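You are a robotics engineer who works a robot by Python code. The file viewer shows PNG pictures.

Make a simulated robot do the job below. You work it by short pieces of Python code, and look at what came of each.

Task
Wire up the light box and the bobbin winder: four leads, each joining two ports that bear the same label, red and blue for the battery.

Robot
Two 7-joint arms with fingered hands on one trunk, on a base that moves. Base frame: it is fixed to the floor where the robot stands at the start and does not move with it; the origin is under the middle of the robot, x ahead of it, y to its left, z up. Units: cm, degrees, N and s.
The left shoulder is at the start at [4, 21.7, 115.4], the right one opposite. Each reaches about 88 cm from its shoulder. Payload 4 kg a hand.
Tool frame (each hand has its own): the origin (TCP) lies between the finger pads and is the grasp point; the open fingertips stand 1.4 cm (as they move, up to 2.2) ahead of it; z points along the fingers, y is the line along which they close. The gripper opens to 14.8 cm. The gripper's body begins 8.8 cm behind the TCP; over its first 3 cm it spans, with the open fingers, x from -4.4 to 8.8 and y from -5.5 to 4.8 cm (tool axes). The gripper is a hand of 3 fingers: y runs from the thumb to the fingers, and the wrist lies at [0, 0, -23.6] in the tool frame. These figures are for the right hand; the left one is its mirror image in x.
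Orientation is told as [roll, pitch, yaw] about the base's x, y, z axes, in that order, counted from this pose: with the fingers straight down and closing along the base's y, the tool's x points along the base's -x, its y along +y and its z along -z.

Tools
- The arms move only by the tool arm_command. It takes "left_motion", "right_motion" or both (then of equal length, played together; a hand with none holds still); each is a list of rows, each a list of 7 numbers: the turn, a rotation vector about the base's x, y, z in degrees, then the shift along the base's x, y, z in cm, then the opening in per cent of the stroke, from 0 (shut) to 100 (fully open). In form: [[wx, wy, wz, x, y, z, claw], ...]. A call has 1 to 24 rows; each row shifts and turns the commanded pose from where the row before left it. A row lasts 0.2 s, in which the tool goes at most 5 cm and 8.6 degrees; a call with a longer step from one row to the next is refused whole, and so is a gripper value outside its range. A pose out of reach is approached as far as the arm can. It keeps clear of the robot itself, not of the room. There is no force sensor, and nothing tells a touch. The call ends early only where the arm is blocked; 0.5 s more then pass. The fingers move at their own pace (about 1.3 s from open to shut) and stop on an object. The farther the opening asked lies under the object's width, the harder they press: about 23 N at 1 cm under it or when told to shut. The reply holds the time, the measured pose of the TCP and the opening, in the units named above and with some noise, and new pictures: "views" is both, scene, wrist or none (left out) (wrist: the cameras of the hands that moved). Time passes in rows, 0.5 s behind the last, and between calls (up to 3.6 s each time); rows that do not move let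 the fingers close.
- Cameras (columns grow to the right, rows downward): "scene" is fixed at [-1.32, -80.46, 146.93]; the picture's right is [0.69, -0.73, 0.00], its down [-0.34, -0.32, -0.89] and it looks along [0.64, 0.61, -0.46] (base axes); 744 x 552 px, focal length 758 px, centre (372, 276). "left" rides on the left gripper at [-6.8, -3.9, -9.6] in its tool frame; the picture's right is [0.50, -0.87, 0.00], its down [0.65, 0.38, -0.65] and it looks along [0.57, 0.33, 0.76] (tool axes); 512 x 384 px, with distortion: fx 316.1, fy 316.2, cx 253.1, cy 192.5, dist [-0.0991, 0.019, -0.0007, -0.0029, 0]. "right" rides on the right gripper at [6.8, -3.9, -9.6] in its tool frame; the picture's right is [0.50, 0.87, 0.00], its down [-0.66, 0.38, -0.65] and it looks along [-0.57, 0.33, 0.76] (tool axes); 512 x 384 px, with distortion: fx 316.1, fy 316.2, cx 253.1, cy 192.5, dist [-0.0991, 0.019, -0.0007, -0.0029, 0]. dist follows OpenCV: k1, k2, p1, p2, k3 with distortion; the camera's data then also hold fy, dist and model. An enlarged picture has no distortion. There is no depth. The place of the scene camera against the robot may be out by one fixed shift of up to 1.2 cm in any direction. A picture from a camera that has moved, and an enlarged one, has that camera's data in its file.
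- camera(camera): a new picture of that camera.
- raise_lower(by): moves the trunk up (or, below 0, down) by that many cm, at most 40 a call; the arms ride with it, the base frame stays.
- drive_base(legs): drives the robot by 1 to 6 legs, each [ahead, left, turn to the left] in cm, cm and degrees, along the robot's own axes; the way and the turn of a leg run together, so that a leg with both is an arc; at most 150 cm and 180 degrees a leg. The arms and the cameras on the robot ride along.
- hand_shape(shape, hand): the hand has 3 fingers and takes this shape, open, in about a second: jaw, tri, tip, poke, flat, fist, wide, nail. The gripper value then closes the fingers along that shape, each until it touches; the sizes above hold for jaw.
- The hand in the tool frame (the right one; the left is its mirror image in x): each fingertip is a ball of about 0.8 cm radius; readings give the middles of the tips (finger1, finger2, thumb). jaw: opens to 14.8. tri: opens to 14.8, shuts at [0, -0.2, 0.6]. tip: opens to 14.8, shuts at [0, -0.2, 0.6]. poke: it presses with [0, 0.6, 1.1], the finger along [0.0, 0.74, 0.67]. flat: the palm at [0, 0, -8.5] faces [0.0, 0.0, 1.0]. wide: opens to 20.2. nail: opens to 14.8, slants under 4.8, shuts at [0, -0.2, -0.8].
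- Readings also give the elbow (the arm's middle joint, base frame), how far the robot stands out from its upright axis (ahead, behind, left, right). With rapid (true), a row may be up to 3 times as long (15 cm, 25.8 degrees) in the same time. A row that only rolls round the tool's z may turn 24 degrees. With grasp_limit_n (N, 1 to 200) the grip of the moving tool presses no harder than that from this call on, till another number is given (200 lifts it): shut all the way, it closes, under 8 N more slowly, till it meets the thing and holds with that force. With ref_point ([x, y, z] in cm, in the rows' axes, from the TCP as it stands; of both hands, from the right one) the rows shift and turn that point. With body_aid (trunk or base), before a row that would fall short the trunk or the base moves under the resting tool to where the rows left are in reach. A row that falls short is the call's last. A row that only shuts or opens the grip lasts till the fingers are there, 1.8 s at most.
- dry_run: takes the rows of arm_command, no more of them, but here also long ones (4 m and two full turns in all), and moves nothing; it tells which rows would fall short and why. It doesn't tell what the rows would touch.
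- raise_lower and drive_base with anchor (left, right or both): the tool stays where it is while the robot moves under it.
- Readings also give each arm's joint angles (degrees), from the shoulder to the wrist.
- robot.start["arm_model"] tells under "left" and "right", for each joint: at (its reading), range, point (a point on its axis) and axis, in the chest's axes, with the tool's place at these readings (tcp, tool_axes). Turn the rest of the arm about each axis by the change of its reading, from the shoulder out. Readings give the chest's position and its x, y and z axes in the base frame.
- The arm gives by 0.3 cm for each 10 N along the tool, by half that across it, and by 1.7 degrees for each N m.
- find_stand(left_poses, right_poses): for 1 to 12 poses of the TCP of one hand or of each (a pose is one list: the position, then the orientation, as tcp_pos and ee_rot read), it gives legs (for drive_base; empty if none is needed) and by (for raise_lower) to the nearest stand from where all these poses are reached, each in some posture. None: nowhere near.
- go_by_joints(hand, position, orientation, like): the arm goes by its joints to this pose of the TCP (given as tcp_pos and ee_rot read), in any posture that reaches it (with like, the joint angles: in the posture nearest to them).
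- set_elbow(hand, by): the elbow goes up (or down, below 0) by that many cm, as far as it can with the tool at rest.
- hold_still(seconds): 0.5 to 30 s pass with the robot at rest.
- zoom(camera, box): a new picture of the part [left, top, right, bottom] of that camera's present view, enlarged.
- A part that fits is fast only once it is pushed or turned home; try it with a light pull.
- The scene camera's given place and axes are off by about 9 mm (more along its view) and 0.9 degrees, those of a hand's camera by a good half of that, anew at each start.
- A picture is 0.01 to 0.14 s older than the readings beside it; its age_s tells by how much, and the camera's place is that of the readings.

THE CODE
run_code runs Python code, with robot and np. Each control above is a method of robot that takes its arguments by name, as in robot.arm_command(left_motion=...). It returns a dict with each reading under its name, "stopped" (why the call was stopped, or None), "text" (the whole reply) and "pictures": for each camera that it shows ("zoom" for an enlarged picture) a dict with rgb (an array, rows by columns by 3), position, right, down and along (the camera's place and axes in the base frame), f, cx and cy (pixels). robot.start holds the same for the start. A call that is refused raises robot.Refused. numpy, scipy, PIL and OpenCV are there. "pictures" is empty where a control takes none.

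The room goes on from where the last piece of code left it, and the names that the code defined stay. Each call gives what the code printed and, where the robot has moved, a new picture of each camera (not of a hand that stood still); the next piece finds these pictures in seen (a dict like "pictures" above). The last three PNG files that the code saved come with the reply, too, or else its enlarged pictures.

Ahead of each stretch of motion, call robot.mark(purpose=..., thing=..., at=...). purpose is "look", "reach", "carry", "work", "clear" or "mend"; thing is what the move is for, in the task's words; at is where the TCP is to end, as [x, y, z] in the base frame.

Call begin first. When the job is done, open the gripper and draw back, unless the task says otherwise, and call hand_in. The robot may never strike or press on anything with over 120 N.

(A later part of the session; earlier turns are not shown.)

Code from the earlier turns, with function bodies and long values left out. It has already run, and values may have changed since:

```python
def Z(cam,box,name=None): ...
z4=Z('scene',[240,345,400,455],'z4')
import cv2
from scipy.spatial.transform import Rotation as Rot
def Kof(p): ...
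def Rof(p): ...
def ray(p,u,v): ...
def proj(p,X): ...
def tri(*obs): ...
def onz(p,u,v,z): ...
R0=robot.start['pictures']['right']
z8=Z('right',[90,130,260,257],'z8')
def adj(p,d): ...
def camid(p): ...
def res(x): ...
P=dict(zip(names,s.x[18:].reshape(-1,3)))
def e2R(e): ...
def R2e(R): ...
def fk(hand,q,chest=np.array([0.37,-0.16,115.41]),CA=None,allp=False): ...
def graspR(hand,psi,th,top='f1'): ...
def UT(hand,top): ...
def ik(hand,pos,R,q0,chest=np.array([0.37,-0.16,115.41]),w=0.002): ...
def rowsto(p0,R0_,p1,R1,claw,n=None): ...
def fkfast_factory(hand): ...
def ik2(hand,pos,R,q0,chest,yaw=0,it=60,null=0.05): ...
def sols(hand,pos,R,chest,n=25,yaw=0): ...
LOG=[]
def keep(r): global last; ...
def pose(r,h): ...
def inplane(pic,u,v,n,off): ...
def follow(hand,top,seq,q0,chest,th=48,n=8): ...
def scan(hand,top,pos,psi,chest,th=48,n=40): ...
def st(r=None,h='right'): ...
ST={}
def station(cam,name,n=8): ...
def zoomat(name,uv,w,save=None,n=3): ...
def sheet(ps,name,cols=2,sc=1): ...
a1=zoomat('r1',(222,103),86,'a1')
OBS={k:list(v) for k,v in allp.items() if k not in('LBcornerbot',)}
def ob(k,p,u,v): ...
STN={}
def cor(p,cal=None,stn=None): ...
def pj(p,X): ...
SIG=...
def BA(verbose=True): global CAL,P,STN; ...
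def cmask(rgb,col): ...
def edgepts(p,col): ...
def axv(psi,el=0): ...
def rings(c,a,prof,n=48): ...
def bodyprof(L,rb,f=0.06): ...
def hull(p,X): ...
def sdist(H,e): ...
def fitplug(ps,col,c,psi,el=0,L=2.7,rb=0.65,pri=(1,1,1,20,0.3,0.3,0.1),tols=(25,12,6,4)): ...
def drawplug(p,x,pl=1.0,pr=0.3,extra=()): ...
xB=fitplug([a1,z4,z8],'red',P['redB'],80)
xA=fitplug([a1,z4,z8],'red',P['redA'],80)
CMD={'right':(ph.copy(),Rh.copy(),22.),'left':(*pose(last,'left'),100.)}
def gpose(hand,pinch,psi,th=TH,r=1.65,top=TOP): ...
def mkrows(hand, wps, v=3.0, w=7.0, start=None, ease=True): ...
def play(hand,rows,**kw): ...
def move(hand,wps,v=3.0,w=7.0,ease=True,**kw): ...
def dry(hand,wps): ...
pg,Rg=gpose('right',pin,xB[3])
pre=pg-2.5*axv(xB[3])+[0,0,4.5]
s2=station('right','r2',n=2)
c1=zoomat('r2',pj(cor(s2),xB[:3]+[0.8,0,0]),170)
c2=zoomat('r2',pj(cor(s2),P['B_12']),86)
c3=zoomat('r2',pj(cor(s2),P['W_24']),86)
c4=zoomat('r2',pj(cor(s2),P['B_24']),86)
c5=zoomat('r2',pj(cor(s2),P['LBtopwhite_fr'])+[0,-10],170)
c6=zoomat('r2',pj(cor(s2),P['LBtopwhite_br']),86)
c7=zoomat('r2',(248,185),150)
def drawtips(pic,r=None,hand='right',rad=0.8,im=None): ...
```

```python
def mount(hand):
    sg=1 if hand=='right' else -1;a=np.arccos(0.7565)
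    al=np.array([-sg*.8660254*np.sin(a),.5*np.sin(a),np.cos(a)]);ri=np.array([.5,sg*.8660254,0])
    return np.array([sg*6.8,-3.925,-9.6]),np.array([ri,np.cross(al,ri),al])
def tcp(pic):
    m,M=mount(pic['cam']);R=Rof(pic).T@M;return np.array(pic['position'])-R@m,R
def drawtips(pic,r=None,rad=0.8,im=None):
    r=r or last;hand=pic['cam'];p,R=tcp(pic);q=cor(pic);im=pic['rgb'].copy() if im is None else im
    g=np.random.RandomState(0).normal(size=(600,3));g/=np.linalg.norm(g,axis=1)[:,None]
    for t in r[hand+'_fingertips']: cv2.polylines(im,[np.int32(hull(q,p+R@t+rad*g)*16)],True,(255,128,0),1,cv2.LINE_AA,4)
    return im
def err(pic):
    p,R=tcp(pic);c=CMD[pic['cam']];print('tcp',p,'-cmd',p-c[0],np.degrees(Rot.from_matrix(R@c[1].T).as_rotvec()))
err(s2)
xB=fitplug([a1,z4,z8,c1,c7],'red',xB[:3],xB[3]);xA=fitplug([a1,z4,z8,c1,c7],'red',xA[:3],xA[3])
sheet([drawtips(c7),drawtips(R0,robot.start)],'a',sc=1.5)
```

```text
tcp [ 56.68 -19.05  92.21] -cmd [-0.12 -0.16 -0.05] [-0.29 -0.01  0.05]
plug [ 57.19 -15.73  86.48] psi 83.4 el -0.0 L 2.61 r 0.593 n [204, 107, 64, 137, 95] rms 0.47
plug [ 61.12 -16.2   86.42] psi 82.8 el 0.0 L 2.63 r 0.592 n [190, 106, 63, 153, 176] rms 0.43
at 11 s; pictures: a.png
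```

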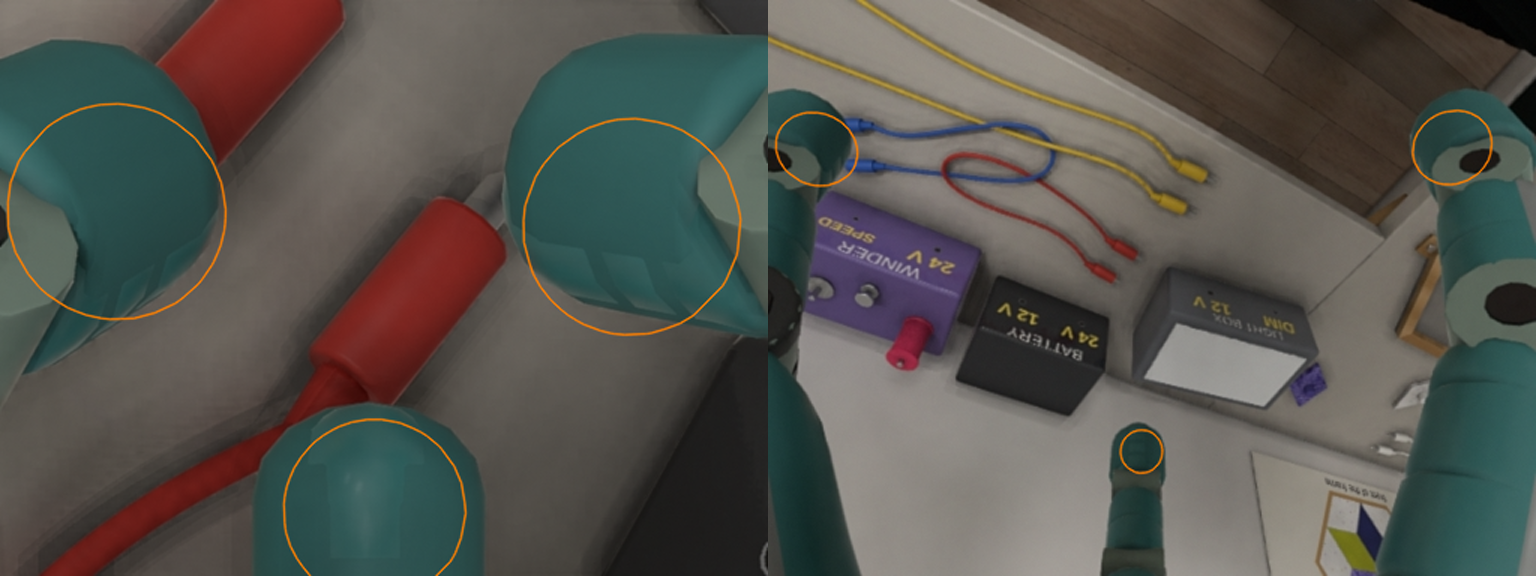

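```python
xB[2]=86.46
pin=xB[:3]-0.8*axv(xB[3])+[0,0,.25]
pg,Rg=gpose('right',pin,xB[3]);print(pg)
move('right',[(pg-0.3*axv(xB[3])+[0,0,1.2],Rg,18),(pg,Rg,18)],v=1.3)
s3=station('right','r3',n=2);err(s3)
d1=zoomat('r3',(250,175),170)
sheet([drawtips(d1,im=drawplug(d1,xB,0.9,0.275))],'a',cols=1,sc=2)
```

```text
[ 57.11 -16.42  87.72]
t 13.2 stopped None [57.13, -16.47, 88.11] [28.9, 40.2, -55.7] w 2.79 [[1.9, 1.16, 0.55], [-1.81, 1.09, 0.5], [0.03, -2.01, 0.56]] q [55.7, 41.5, -49.6, 80.2, 127.8, -87.0, 26.4] el [29.07, -44.36, 100.39] chest [0.48, -0.1, 115.25]
  meas-cmd [ 0.02 -0.05  0.39] [0.05 0.17 0.17]
r3 pos [ 49.7  -20.38  97.41] sd [0.01 0.01 0.  ] rot sd [0.01 0.   0.  ]
tcp [ 56.93 -16.64  88.06] -cmd [-0.18 -0.23  0.33] [0.07 0.12 0.24]
at 13 s; pictures: scene, right, a.png
```

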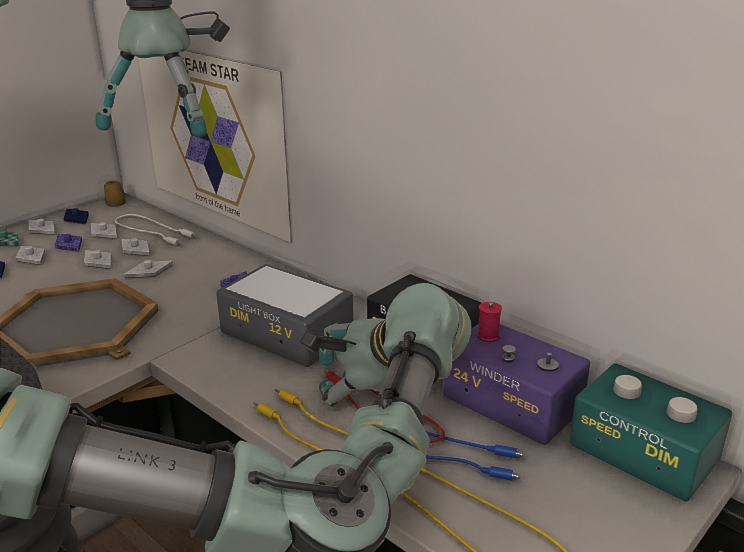

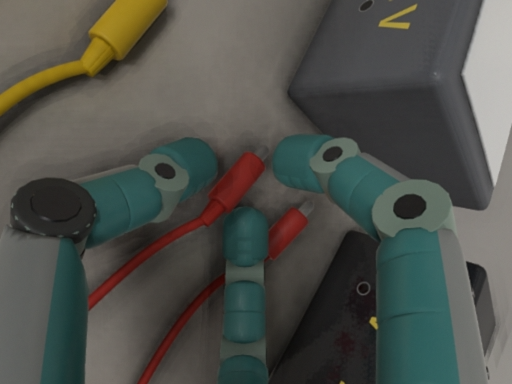

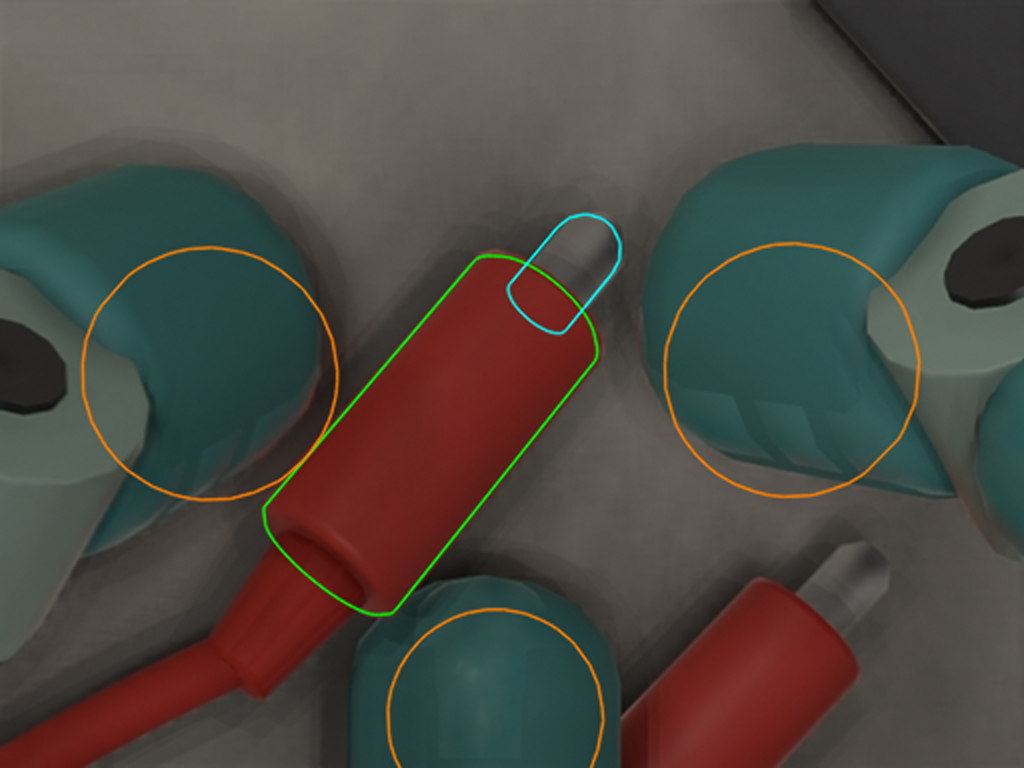

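```python
robot.mark(purpose='reach',thing='red lead plug',at=pg.round(1).tolist())
f=0.05*axv(xB[3])
r=play('right',[[0,0,0,f[0],f[1],0.03,c] for c in(14,10,6,4)]+[[0,0,0,0,0,0,4]],views='wrist')
pic=r['pictures']['right'];pic['cam']='right';err(pic)
s4=station('right','r4',n=1);err(s4)
d2=zoomat('r4',(250,175),170)
sheet([drawtips(d2,im=drawplug(d2,xB,0.9,0.275))],'a',cols=1,sc=2)
```

```text
t 15.3 stopped None [57.18, -16.19, 87.8] [29.0, 40.3, -55.7] w 1.3 [[0.31, 0.16, -0.02], [-0.56, 0.82, 0.28], [0.02, -0.97, 0.31]] q [55.5, 41.2, -49.7, 80.4, 127.4, -86.6, 26.6] el [28.99, -44.0, 100.59] chest [0.54, -0.08, 115.19]
  meas-cmd [ 0.05  0.03 -0.04] [0.18 0.16 0.11]
tcp [ 57.12 -16.33  87.8 ] -cmd [-0.01 -0.11 -0.05] [0.14 0.17 0.15]
r4 pos [ 49.88 -20.07  97.15] sd [0. 0. 0.] rot sd [0. 0. 0.]
tcp [ 57.11 -16.33  87.8 ] -cmd [-0.02 -0.11 -0.05] [0.14 0.16 0.15]
at 15 s; pictures: scene, right, a.png
```

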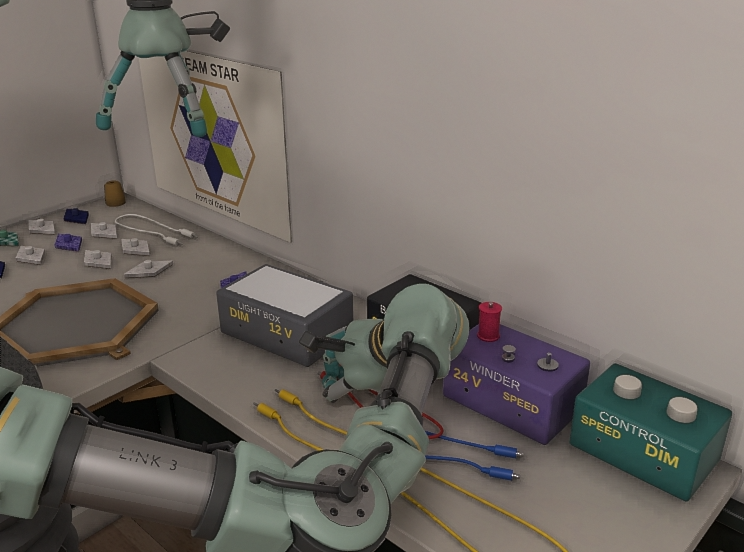

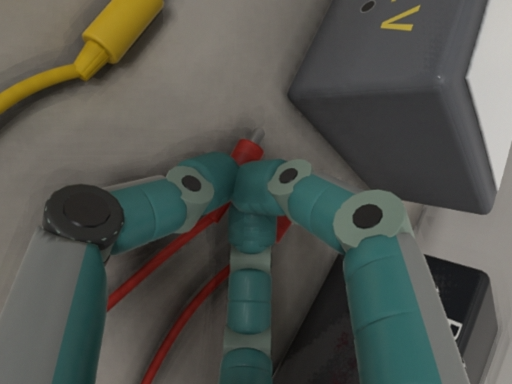

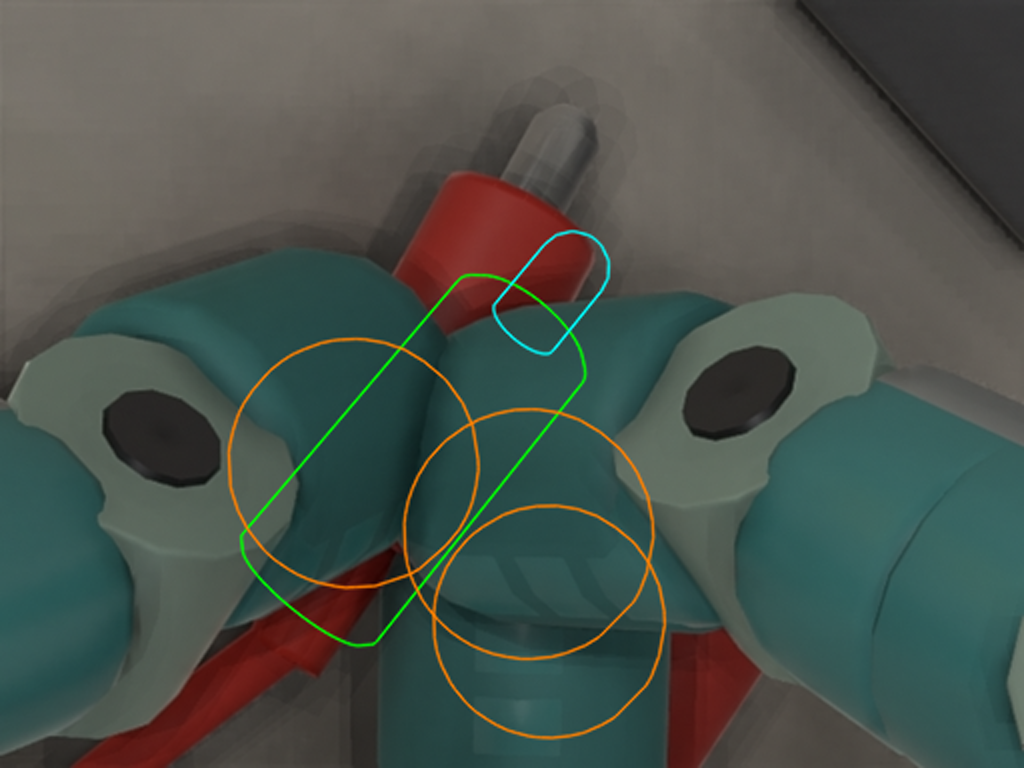

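```python
print(r['text'])
sc=station('scene','s',n=1)
e1=zoomat('s',(335,375),124)
d3=zoomat('r4',(250,150),86)
x=fitplug([d2,d3],'red',xB[:3]+[0,0.8,0],92,L=2.61,rb=0.593,pri=(1,1,3,20,10,.001,.001),tols=(60,30,12,6))
sheet([drawplug(d3,x,0.9,.275),drawplug(e1,x,0.9,.275)],'a')
```

```text
time_s: 15.3
left_tcp_pos: [55.38, 15.88, 118.13]
left_ee_rot: [0.2, 0.1, 0.1]
left_grip_width: 14.81
left_shape: jaw
left_fingertips: [[-7.11, 4.07, 0.66], [7.1, 4.08, 0.6], [-0.04, -8.15, 0.65]]
left_joint angles: [126.0, 21.0, -107.6, 65.2, -102.8, 125.9, -92.5]
left_elbow: [32.93, 31.9, 135.33]
right_tcp_pos: [57.18, -16.19, 87.8]
right_ee_rot: [29.0, 40.3, -55.7]
right_grip_width: 1.3
right_shape: jaw
right_fingertips: [[0.31, 0.16, -0.02], [-0.56, 0.82, 0.28], [0.02, -0.97, 0.31]]
right_joint angles: [55.5, 41.2, -49.7, 80.4, 127.4, -86.6, 26.6]
right_elbow: [28.99, -44.0, 100.59]
right joints allow a turn about the tool's z of: [180.0, -230.0]
trunk travel left (down, up): [-32.5, 18.1]
robot x, y, heading: [-0.1, 0.12, 0.1]
stands out: [64.8, 27.6, 39.8, 52.0]
chest position: [0.54, -0.08, 115.19]
chest axes: [[1.0, 0.0, -0.0048], [0.0, 1.0, 0.0007], [0.0048, -0.0007, 1.0]]
s pos [ -1.32 -80.46 146.93] sd [0. 0. 0.] rot sd [0. 0. 0.]
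plug [ 56.96 -15.11  86.4 ] psi 98.6 el 2.8 L 2.61 r 0.593 n [98, 202] rms 0.62
at 15 s; pictures: a.png
```

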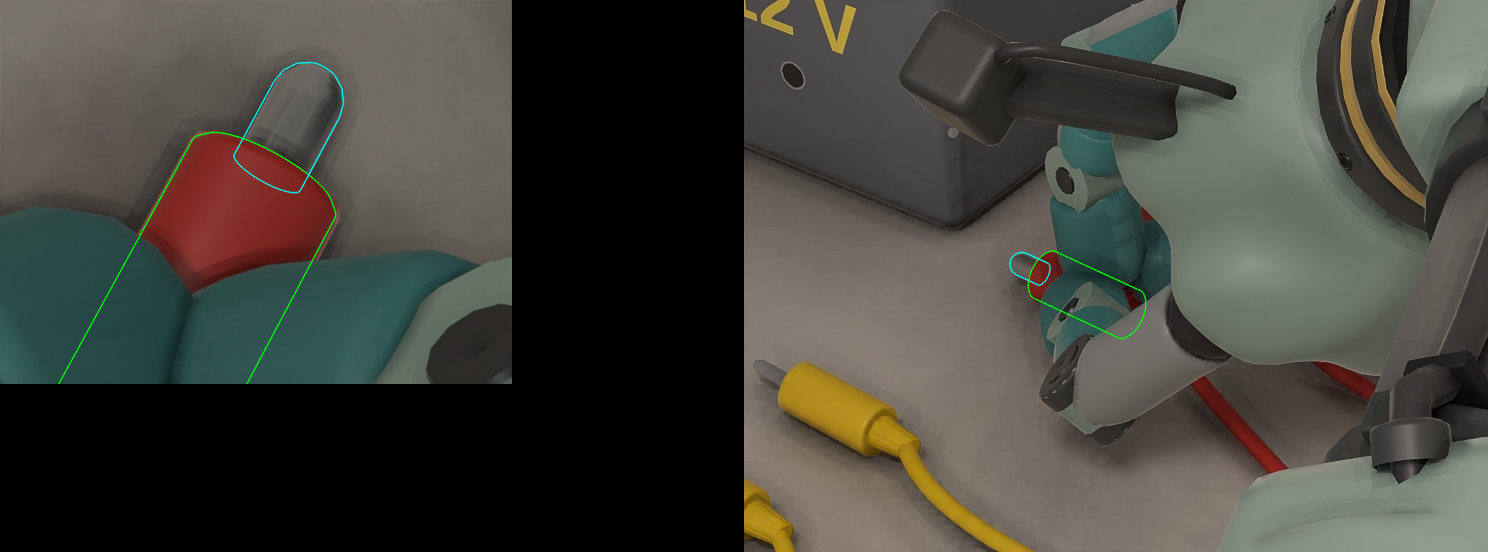

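```python
for el in(-20,-10,0,10):
    x_=fitplug([d2,d3],'red',x[:3],x[3],el=el,L=2.61,rb=0.593,pri=(1,1,3,20,.01,.001,.001),tols=(30,12,8))
p,R=tcp(s4)
for t in last['right_fingertips']: print(p+R@t)
d4=zoomat('r4',(225,225),86)
sheet([drawplug(d4,x,0.9,.275),cv2.resize(e1['rgb'][180:400,220:500],None,fx=2.5,fy=2.5,interpolation=cv2.INTER_CUBIC)],'a')
```

```text
plug [ 56.88 -15.04  86.51] psi 83.6 el -20.0 L 2.61 r 0.593 n [98, 164] rms 2.85
plug [ 56.77 -15.24  86.73] psi 90.9 el -10.0 L 2.61 r 0.593 n [98, 202] rms 2.06
plug [ 56.92 -15.15  86.48] psi 97.1 el 0.0 L 2.61 r 0.593 n [98, 203] rms 0.92
plug [ 57.07 -14.99  86.18] psi 102.1 el 10.0 L 2.61 r 0.593 n [98, 205] rms 1.65
[ 57.12 -16.11  88.07]
[ 58.11 -16.28  87.55]
[ 56.26 -16.32  87.24]
at 15 s; pictures: a.png
```

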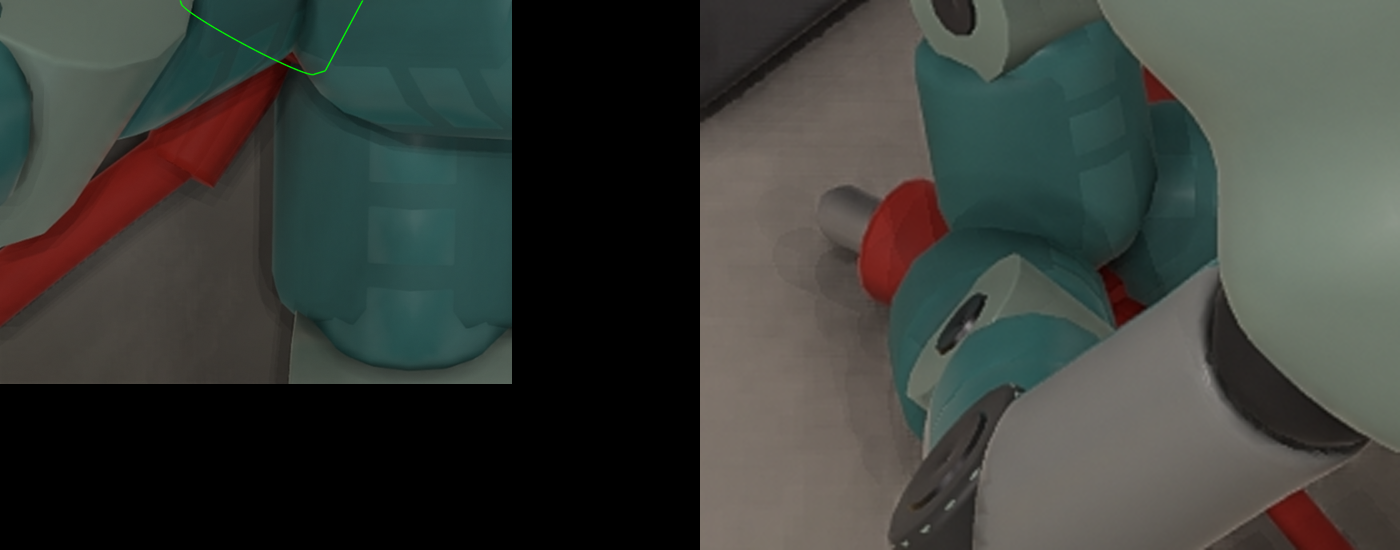

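```python
xB=np.r_[56.94,-15.13,86.46,97,0,2.61,.593]
TH=50
pin=np.r_[(xB[:3]-0.4*axv(xB[3]))[:2],86.90]
pg,Rg=gpose('right',pin,95,th=TH,r=1.62);print(pg)
robot.mark(purpose='mend',thing='red lead plug',at=pg.round(1).tolist())
p0,R0_,_=CMD['right']
play('right',[[0,0,0,0,0,0.3,17],[0,0,0,0,0,0.1,17]]+mkrows('right',[(pg+[0,0,.5],Rg,17),(pg,Rg,17)],start=(p0+[0,0,.4],R0_,17),w=6),grasp_limit_n=5)
s5=station('right','r5',n=1);err(s5)
d1=zoomat('r5',(250,175),170)
x=fitplug([d1],'red',xB[:3],xB[3],L=2.61,rb=0.593,pri=(1,1,3,20,.01,.001,.001),tols=(30,12,6))
p,R=tcp(s5)
for t in last['right_fingertips']: print(p+R@t)
sheet([drawtips(d1,im=drawplug(d1,x,0.9,0.275))],'a',cols=1,sc=2)
```

```text
[ 56.98 -15.47  87.91]
t 17.1 stopped None [56.98, -15.58, 88.01] [30.8, 41.7, -43.0] w 2.6 [[1.82, 1.09, 0.66], [-1.82, 1.12, 0.56], [-0.05, -2.03, 0.48]] q [59.2, 36.3, -50.7, 69.0, 137.9, -99.0, 17.3] el [31.42, -41.42, 101.18] chest [0.49, -0.07, 115.2]
  meas-cmd [-0.   -0.11  0.1 ] [0.1  0.1  0.06]
r5 pos [ 50.63 -21.06  97.26] sd [0. 0. 0.] rot sd [0. 0. 0.]
tcp [ 56.95 -15.64  88.07] -cmd [-0.03 -0.17  0.17] [0.02 0.09 0.15]
plug [ 56.82 -15.3   86.61] psi 90.0 el -0.0 L 2.61 r 0.593 n [234] rms 0.86
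[ 56.82 -13.77  89.28]
[ 58.84 -15.69  86.93]
[ 55.25 -16.1   86.96]
at 17 s; pictures: scene, right, a.png
```

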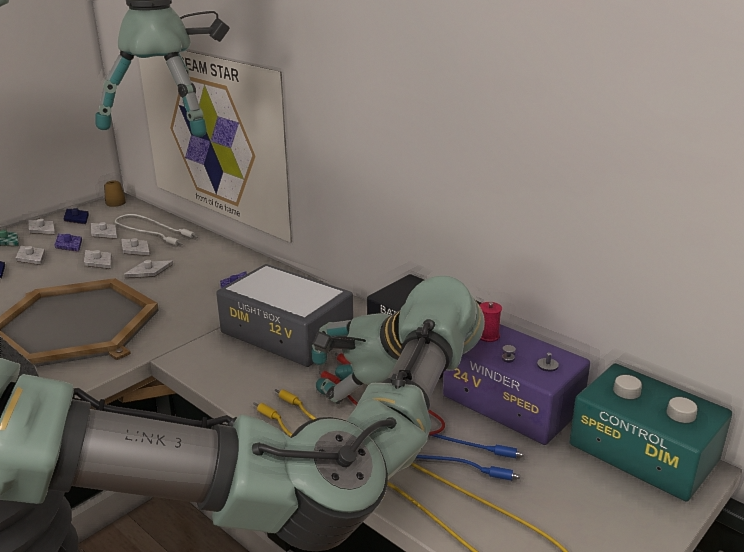

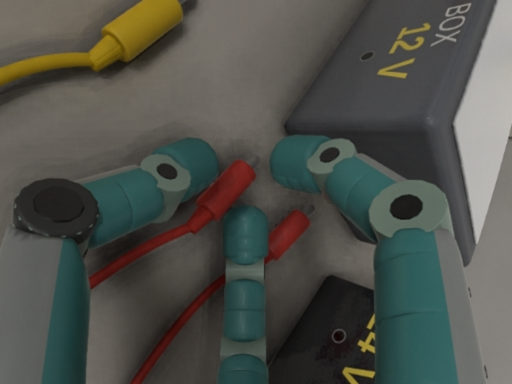

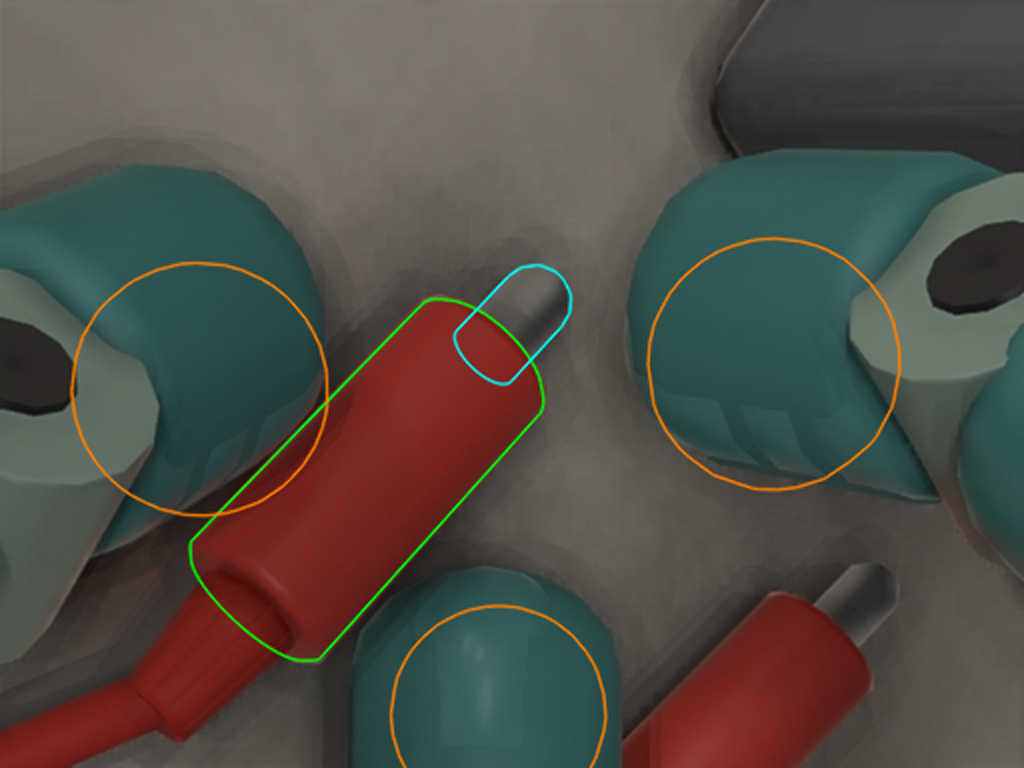

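```python
play('right',[[0,0,0,0,0,0,0]],grasp_limit_n=5)
s6=station('right','r6',n=1);err(s6)
d1=zoomat('r6',(250,175),128)
x=fitplug([d1],'red',x[:3],x[3],L=2.61,rb=0.593,pri=(1,1,3,20,10,.001,.001),tols=(40,20,10,6))
def tips(s):
    p,R=tcp(s);T=np.array([p+R@t for t in last[s['cam']+'_fingertips']]);print('tips',T.tolist().__repr__() if 0 else T.round(2).tolist(),'gap %.2f'%np.linalg.norm(T[1]-T[2]));return T
tips(s6)
sheet([drawtips(d1,im=drawplug(d1,x,0.9,0.275))],'a',cols=1,sc=2)
```

```text
t 18.1 stopped None [57.07, -15.48, 87.84] [30.7, 41.7, -43.0] w 1.27 [[1.02, 0.56, 0.58], [-1.25, 0.81, 0.59], [0.01, -1.43, 0.63]] q [59.1, 36.2, -50.8, 68.9, 137.7, -98.9, 17.3] el [31.42, -41.28, 101.18] chest [0.55, -0.07, 115.19]
  meas-cmd [ 0.09 -0.01 -0.07] [0.05 0.15 0.13]
r6 pos [ 50.67 -20.91  97.06] sd [0. 0. 0.] rot sd [0. 0. 0.]
tcp [ 57.   -15.51  87.86] -cmd [ 0.01 -0.04 -0.04] [-0.03  0.15  0.01]
plug [ 58.17 -13.82  84.58] psi 103.6 el -5.5 L 2.61 r 0.593 n [91] rms 2.54
tips [[56.87, -14.32, 88.38], [58.32, -15.38, 86.96], [55.75, -15.59, 86.92]] gap 2.57
at 18 s; pictures: scene, right, a.png
```

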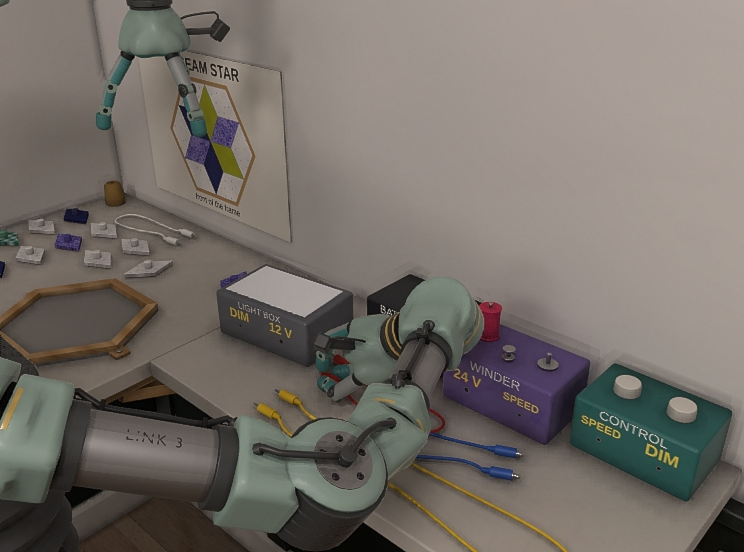

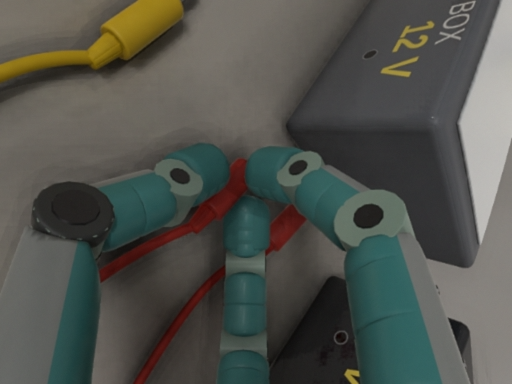

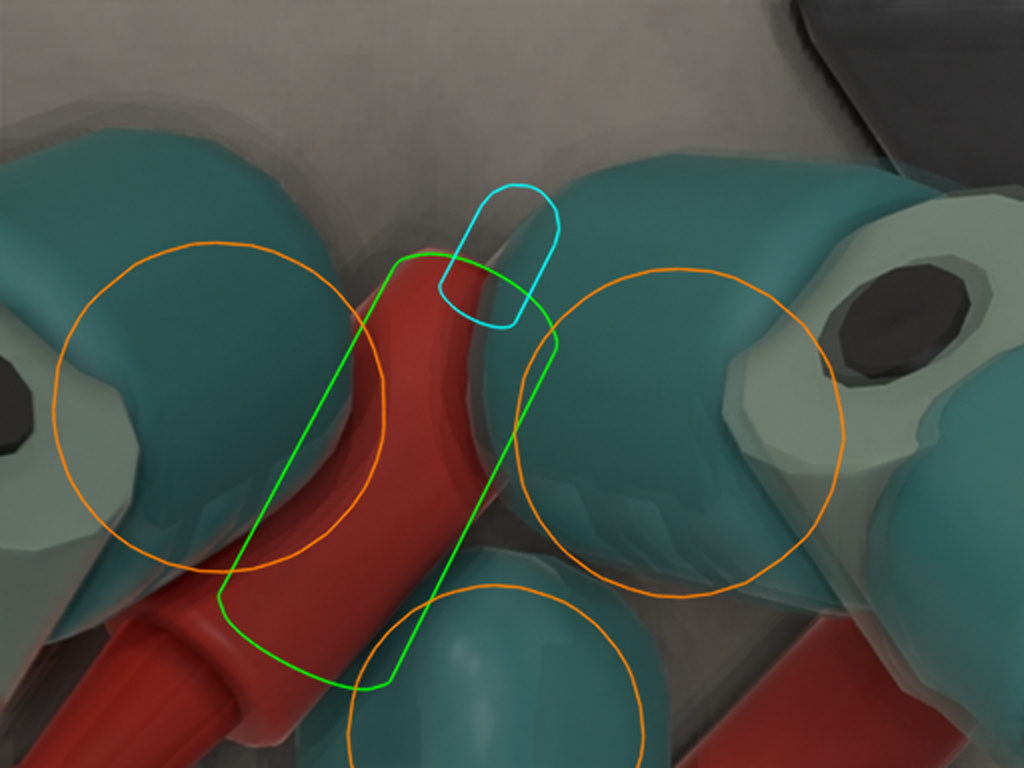

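```python
robot.mark(purpose='carry',thing='red lead plug',at=[52.5,-6.5,90])
play('right',[[0,0,0,0,0,0,0],[0,0,0,0,0,.4,0],[0,0,0,0,0,.8,0],[0,0,0,0,0,.8,0],[0,0,0,0,0,.6,0]])
s7=station('right','r7',n=1);err(s7);T=tips(s7)
d1=zoomat('r7',(250,175),128)
x=fitplug([d1],'red',np.r_[56.95,-15.2,89.06],92,L=2.61,rb=0.593,pri=(1,1,.3,20,10,.001,.001),tols=(20,10,6))
e1=zoomat('s',(335,360),124)
sheet([drawtips(d1,im=drawplug(d1,x,0.9,0.275)),drawplug(e1,x,.9,.275)],'a',cols=2,sc=1.3)
```

```text
t 20.0 stopped None [57.08, -15.49, 90.37] [30.7, 41.7, -43.0] w 0.0 [[0.54, 0.42, 0.73], [-0.84, 0.43, 0.72], [0.05, -0.86, 0.71]] q [61.5, 37.1, -51.3, 70.8, 139.4, -99.9, 20.5] el [31.67, -41.87, 102.19] chest [0.57, -0.07, 115.19]
  meas-cmd [ 0.1  -0.02 -0.14] [0.05 0.15 0.13]
r7 pos [ 50.66 -20.93  99.67] sd [0. 0. 0.] rot sd [0. 0. 0.]
tcp [ 56.98 -15.53  90.47] -cmd [-0.   -0.06 -0.04] [-0.04  0.15  0.06]
tips [[56.99, -14.53, 90.52], [57.75, -15.24, 89.61], [56.19, -15.3, 89.72]] gap 1.57
numpy/_core/fromnumeric.py:3860: RuntimeWarning: Mean of empty slice.
  return _methods._mean(a, axis=axis, dtype=dtype,
numpy/_core/_methods.py:144: RuntimeWarning: invalid value encountered in scalar divide
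  ret = ret.dtype.type(ret / rcount)
plug [ 56.95 -15.2   89.06] psi 92.0 el 0.0 L 2.61 r 0.593 n [0] rms nan
at 20 s; pictures: scene, right, a.png
```

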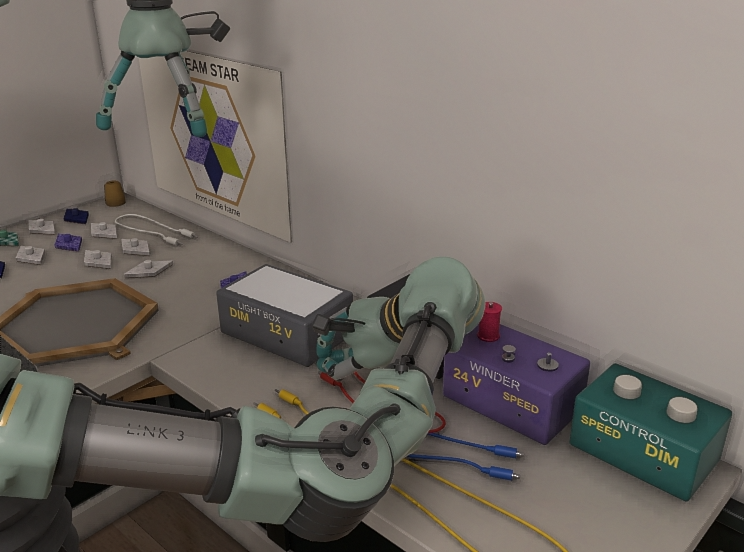

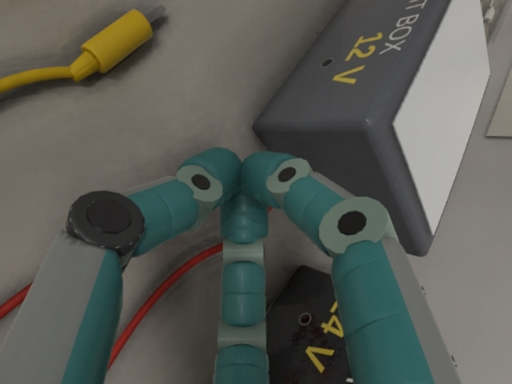

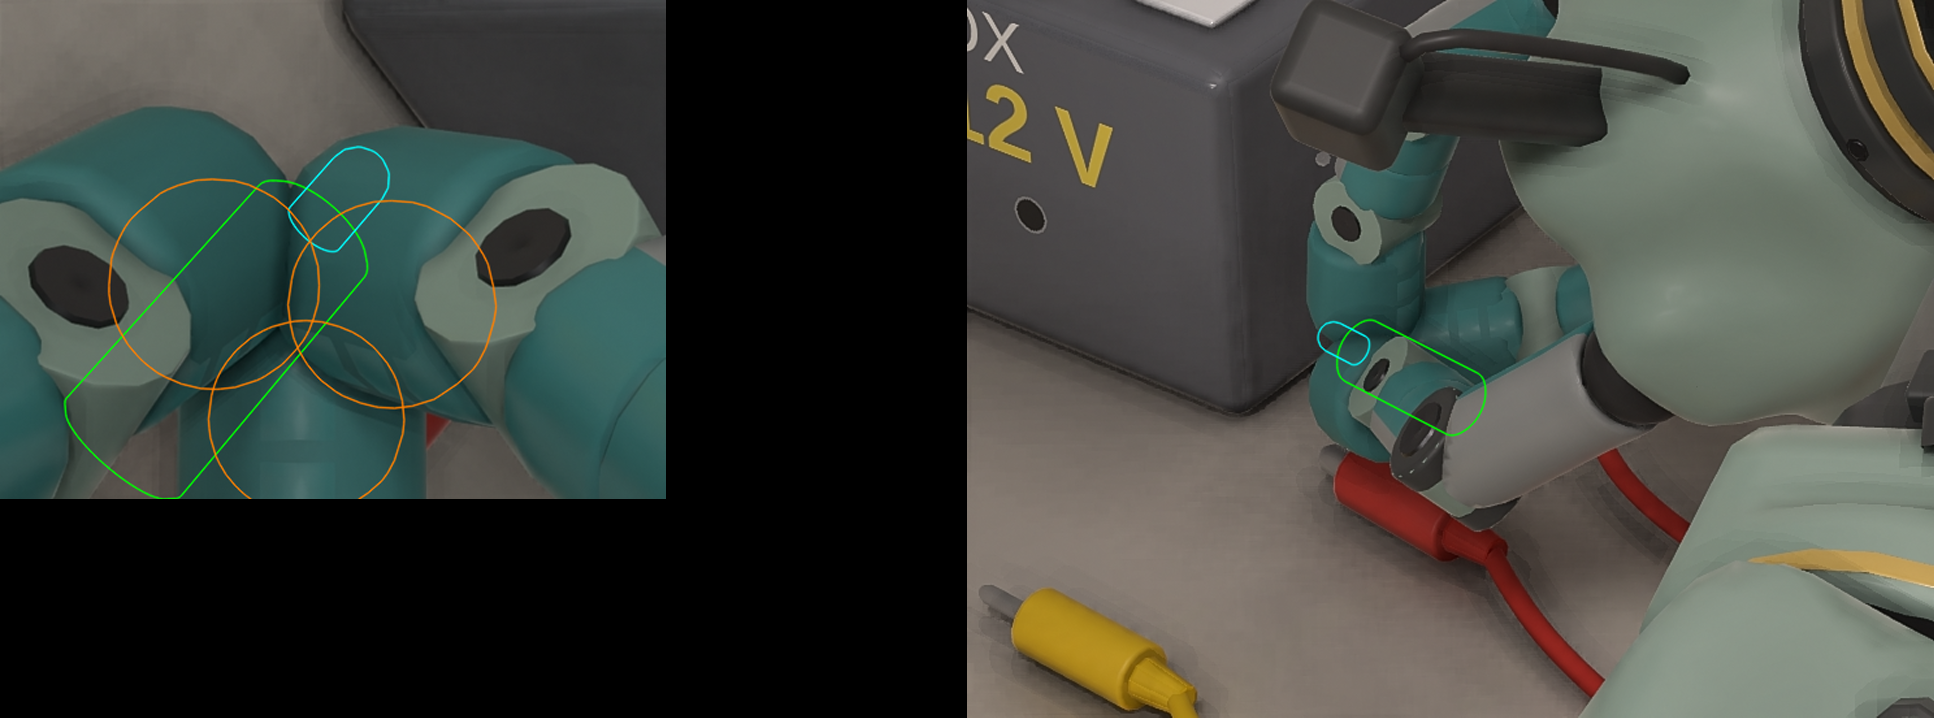

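```python
robot.mark(purpose='reach',thing='white lead plug',at=[55.4,15.9,118.1])
r=keep(robot.hand_shape(shape='nail',hand='left'));print(r['text'])
play('left',[[0,0,0,0,0,0,15]])
sl=station('left','l1',n=1)
f1=zoomat('l1',(253,200),256);f2=zoomat('s',(152,75),160)
sheet([drawtips(f1),f2],'a',sc=1.3)
```

```text
time_s: 20.9
left_tcp_pos: [55.34, 15.81, 118.18]
left_ee_rot: [0.2, 0.1, 0.1]
left_grip_width: 14.81
left_shape: nail
left_fingertips: [[-7.11, 4.07, 0.66], [7.1, 4.08, 0.6], [-0.04, -8.15, 0.65]]
left_joint angles: [126.0, 21.1, -107.6, 65.2, -102.8, 125.9, -92.4]
left_elbow: [32.93, 31.9, 135.33]
right_tcp_pos: [57.09, -15.5, 90.36]
right_ee_rot: [30.7, 41.7, -43.0]
right_grip_width: 0.0
right_shape: jaw
right_fingertips: [[0.39, 0.37, 0.7], [-0.74, 0.39, 0.69], [-0.02, -0.82, 0.69]]
right_joint angles: [61.5, 37.1, -51.2, 70.8, 139.4, -99.9, 20.5]
right_elbow: [31.67, -41.87, 102.19]
trunk travel left (down, up): [-32.5, 18.1]
robot x, y, heading: [-0.1, 0.12, 0.1]
stands out: [64.8, 27.6, 39.8, 49.7]
chest position: [0.57, -0.07, 115.19]
chest axes: [[1.0, 0.0, -0.005], [0.0, 1.0, 0.0006], [0.005, -0.0006, 1.0]]
t 24.7 stopped None [55.2, 15.96, 118.26] [0.2, 0.1, 0.1] w 2.18 [[-1.69, 0.87, -0.83], [1.58, 0.96, -0.8], [0.04, -1.89, -0.81]] q [126.2, 21.2, -107.6, 65.5, -102.8, 126.0, -92.4] el [32.69, 32.36, 135.48] chest [0.56, -0.07, 115.19]
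  meas-cmd [-0.24  0.19  0.13] [0. 0. 0.]
l1 pos [ 61.95  12.19 127.96] sd [0. 0. 0.] rot sd [0. 0. 0.]
at 25 s; pictures: scene, left, a.png
```

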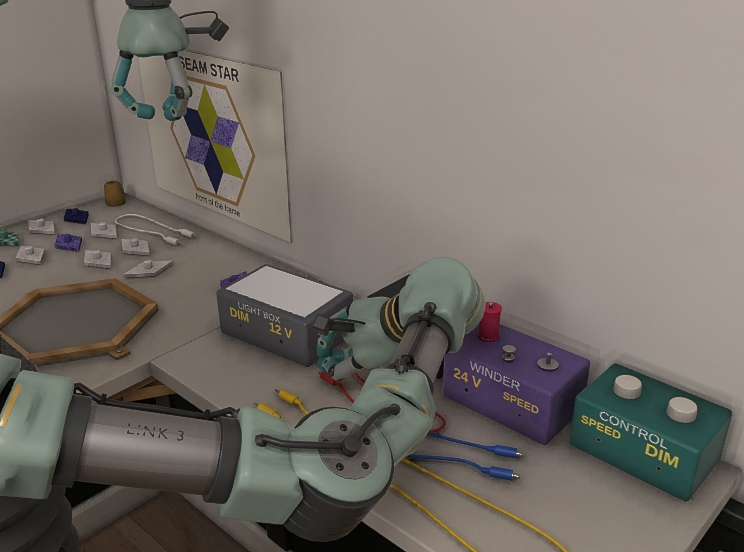

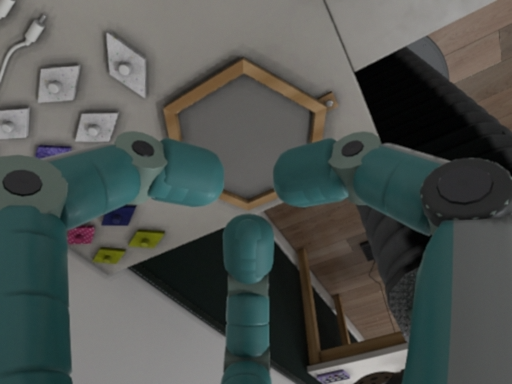

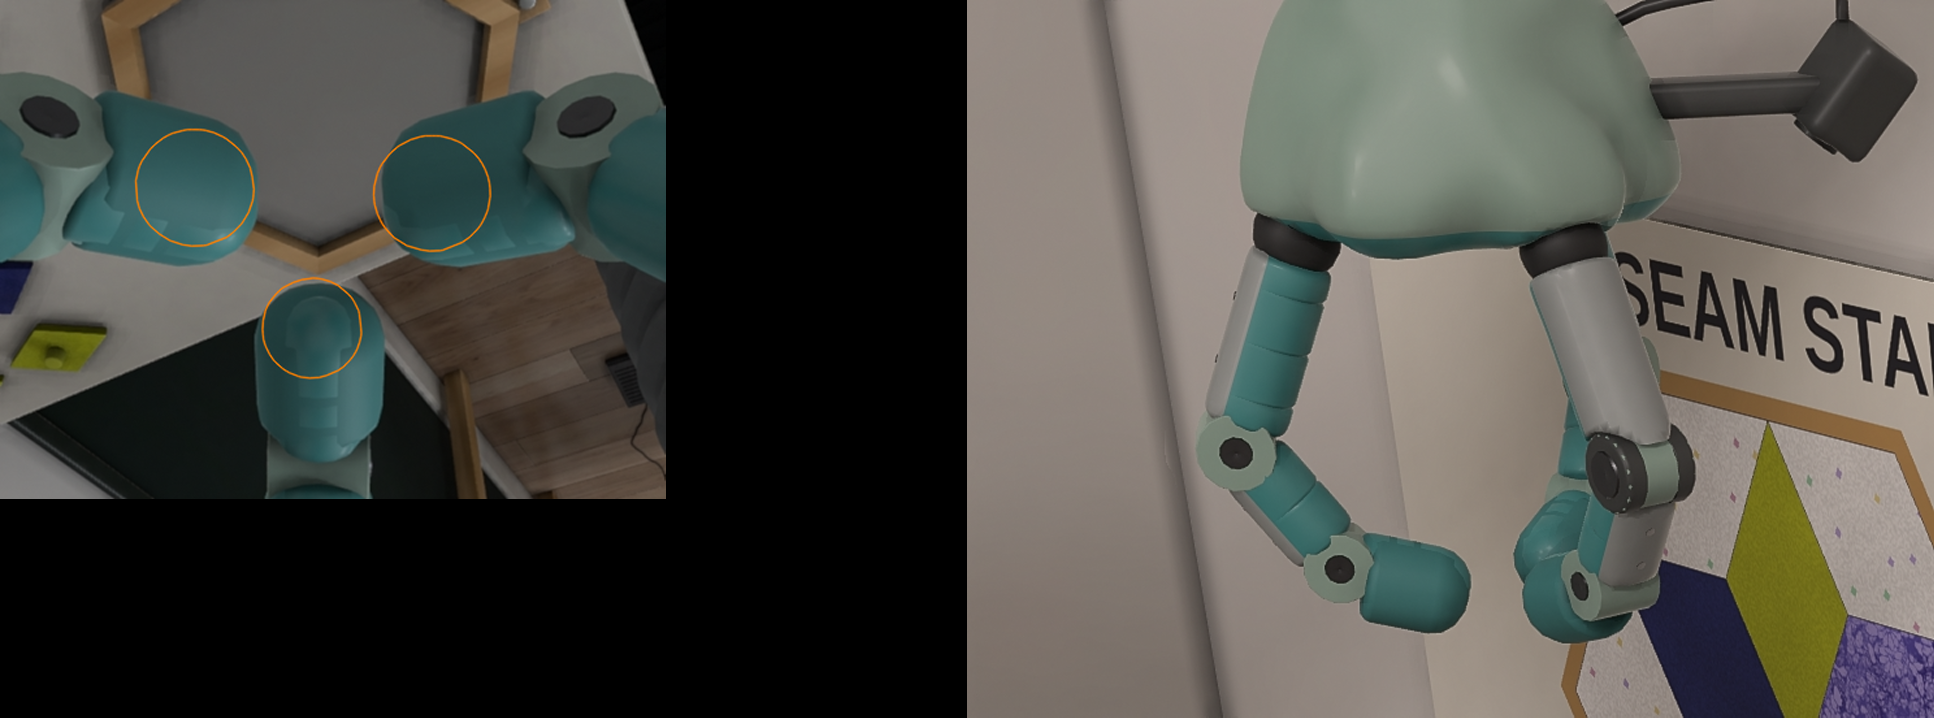

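```python
def refine(p,uv,rad,ring=False,show=False):
    # centre of a port: ellipse fit to the bright rim
    im=p['rgb'].astype(np.float32).mean(2);c=np.array(uv,float)
    for it in range(3):
        th=np.linspace(0,2*np.pi,48,endpoint=False);rr=np.linspace(0.25*rad,1.7*rad,60)
        X=c[0]+np.outer(np.cos(th),rr);Y=c[1]+np.outer(np.sin(th),rr)
        V=cv2.remap(im,X.astype(np.float32),Y.astype(np.float32),cv2.INTER_CUBIC)
        G=cv2.GaussianBlur(np.gradient(V,axis=1),(5,1),0);k=G.argmax(1)
        E=np.c_[X[np.arange(48),k],Y[np.arange(48),k]].astype(np.float32)
        el=cv2.fitEllipse(E);c=np.array(el[0])
    return c,el[1]
for n in('r3','r4','r5','r6','r7'):
    s_=ST[n]
    for k in('LB_12','B_24'):
        uv=pj(cor(s_),P[k]);c,ax=refine(s_,uv,6.0);print(n,k,uv,c,np.round(ax,1))
        if np.linalg.norm(c-uv)<4 and c[1]>5: ob(k,s_,*c)
g1=zoomat('r7',pj(cor(s7),P['LBtopwhite_fr']),86);g2=zoomat('r7',pj(cor(s7),P['LBtopwhite_br']),86)
e1=zoomat('s',(335,375),124)
x=fitplug([e1],'red',np.r_[56.95,-15.2,86.46],92,L=2.61,rb=0.593,pri=(1,1,.001,20,.01,.001,.001),tols=(20,10,6))
sheet([g1,g2,drawplug(e1,x,.9,.275)],'a')
print(last['right_fingertips'])
```

```text
r3 LB_12 [365.86   7.4 ] [366.82   5.45] [ 6.4 14.9]
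r3 B_24 [363.13 288.55] [363.42 288.31] [ 9.5 10.4]
r4 LB_12 [366.45   6.03] [367.44   5.95] [ 6.6 15.4]
r4 B_24 [363.93 293.63] [365.66 294.18] [13.9 16.9]
r5 LB_12 [366.07  55.78] [366.8   55.57] [ 5.3 13.3]
r5 B_24 [338.2  334.79] [338.56 335.39] [10.1 11.1]
r6 LB_12 [368.65  54.96] [369.76  54.05] [ 5.5 13.7]
r6 B_24 [340.45 337.77] [340.83 336.92] [10.2 11.2]
r7 LB_12 [325.35  63.46] [326.69  62.36] [ 4.5 12.2]
r7 B_24 [303.91 318.64] [304.45 318.49] [ 8.3 10.4]
plug [ 56.79 -15.13  86.46] psi 89.3 el 0.0 L 2.61 r 0.593 n [82] rms 0.63
[[0.39, 0.37, 0.7], [-0.74, 0.39, 0.69], [-0.02, -0.82, 0.69]]
at 25 s; pictures: a.png
```

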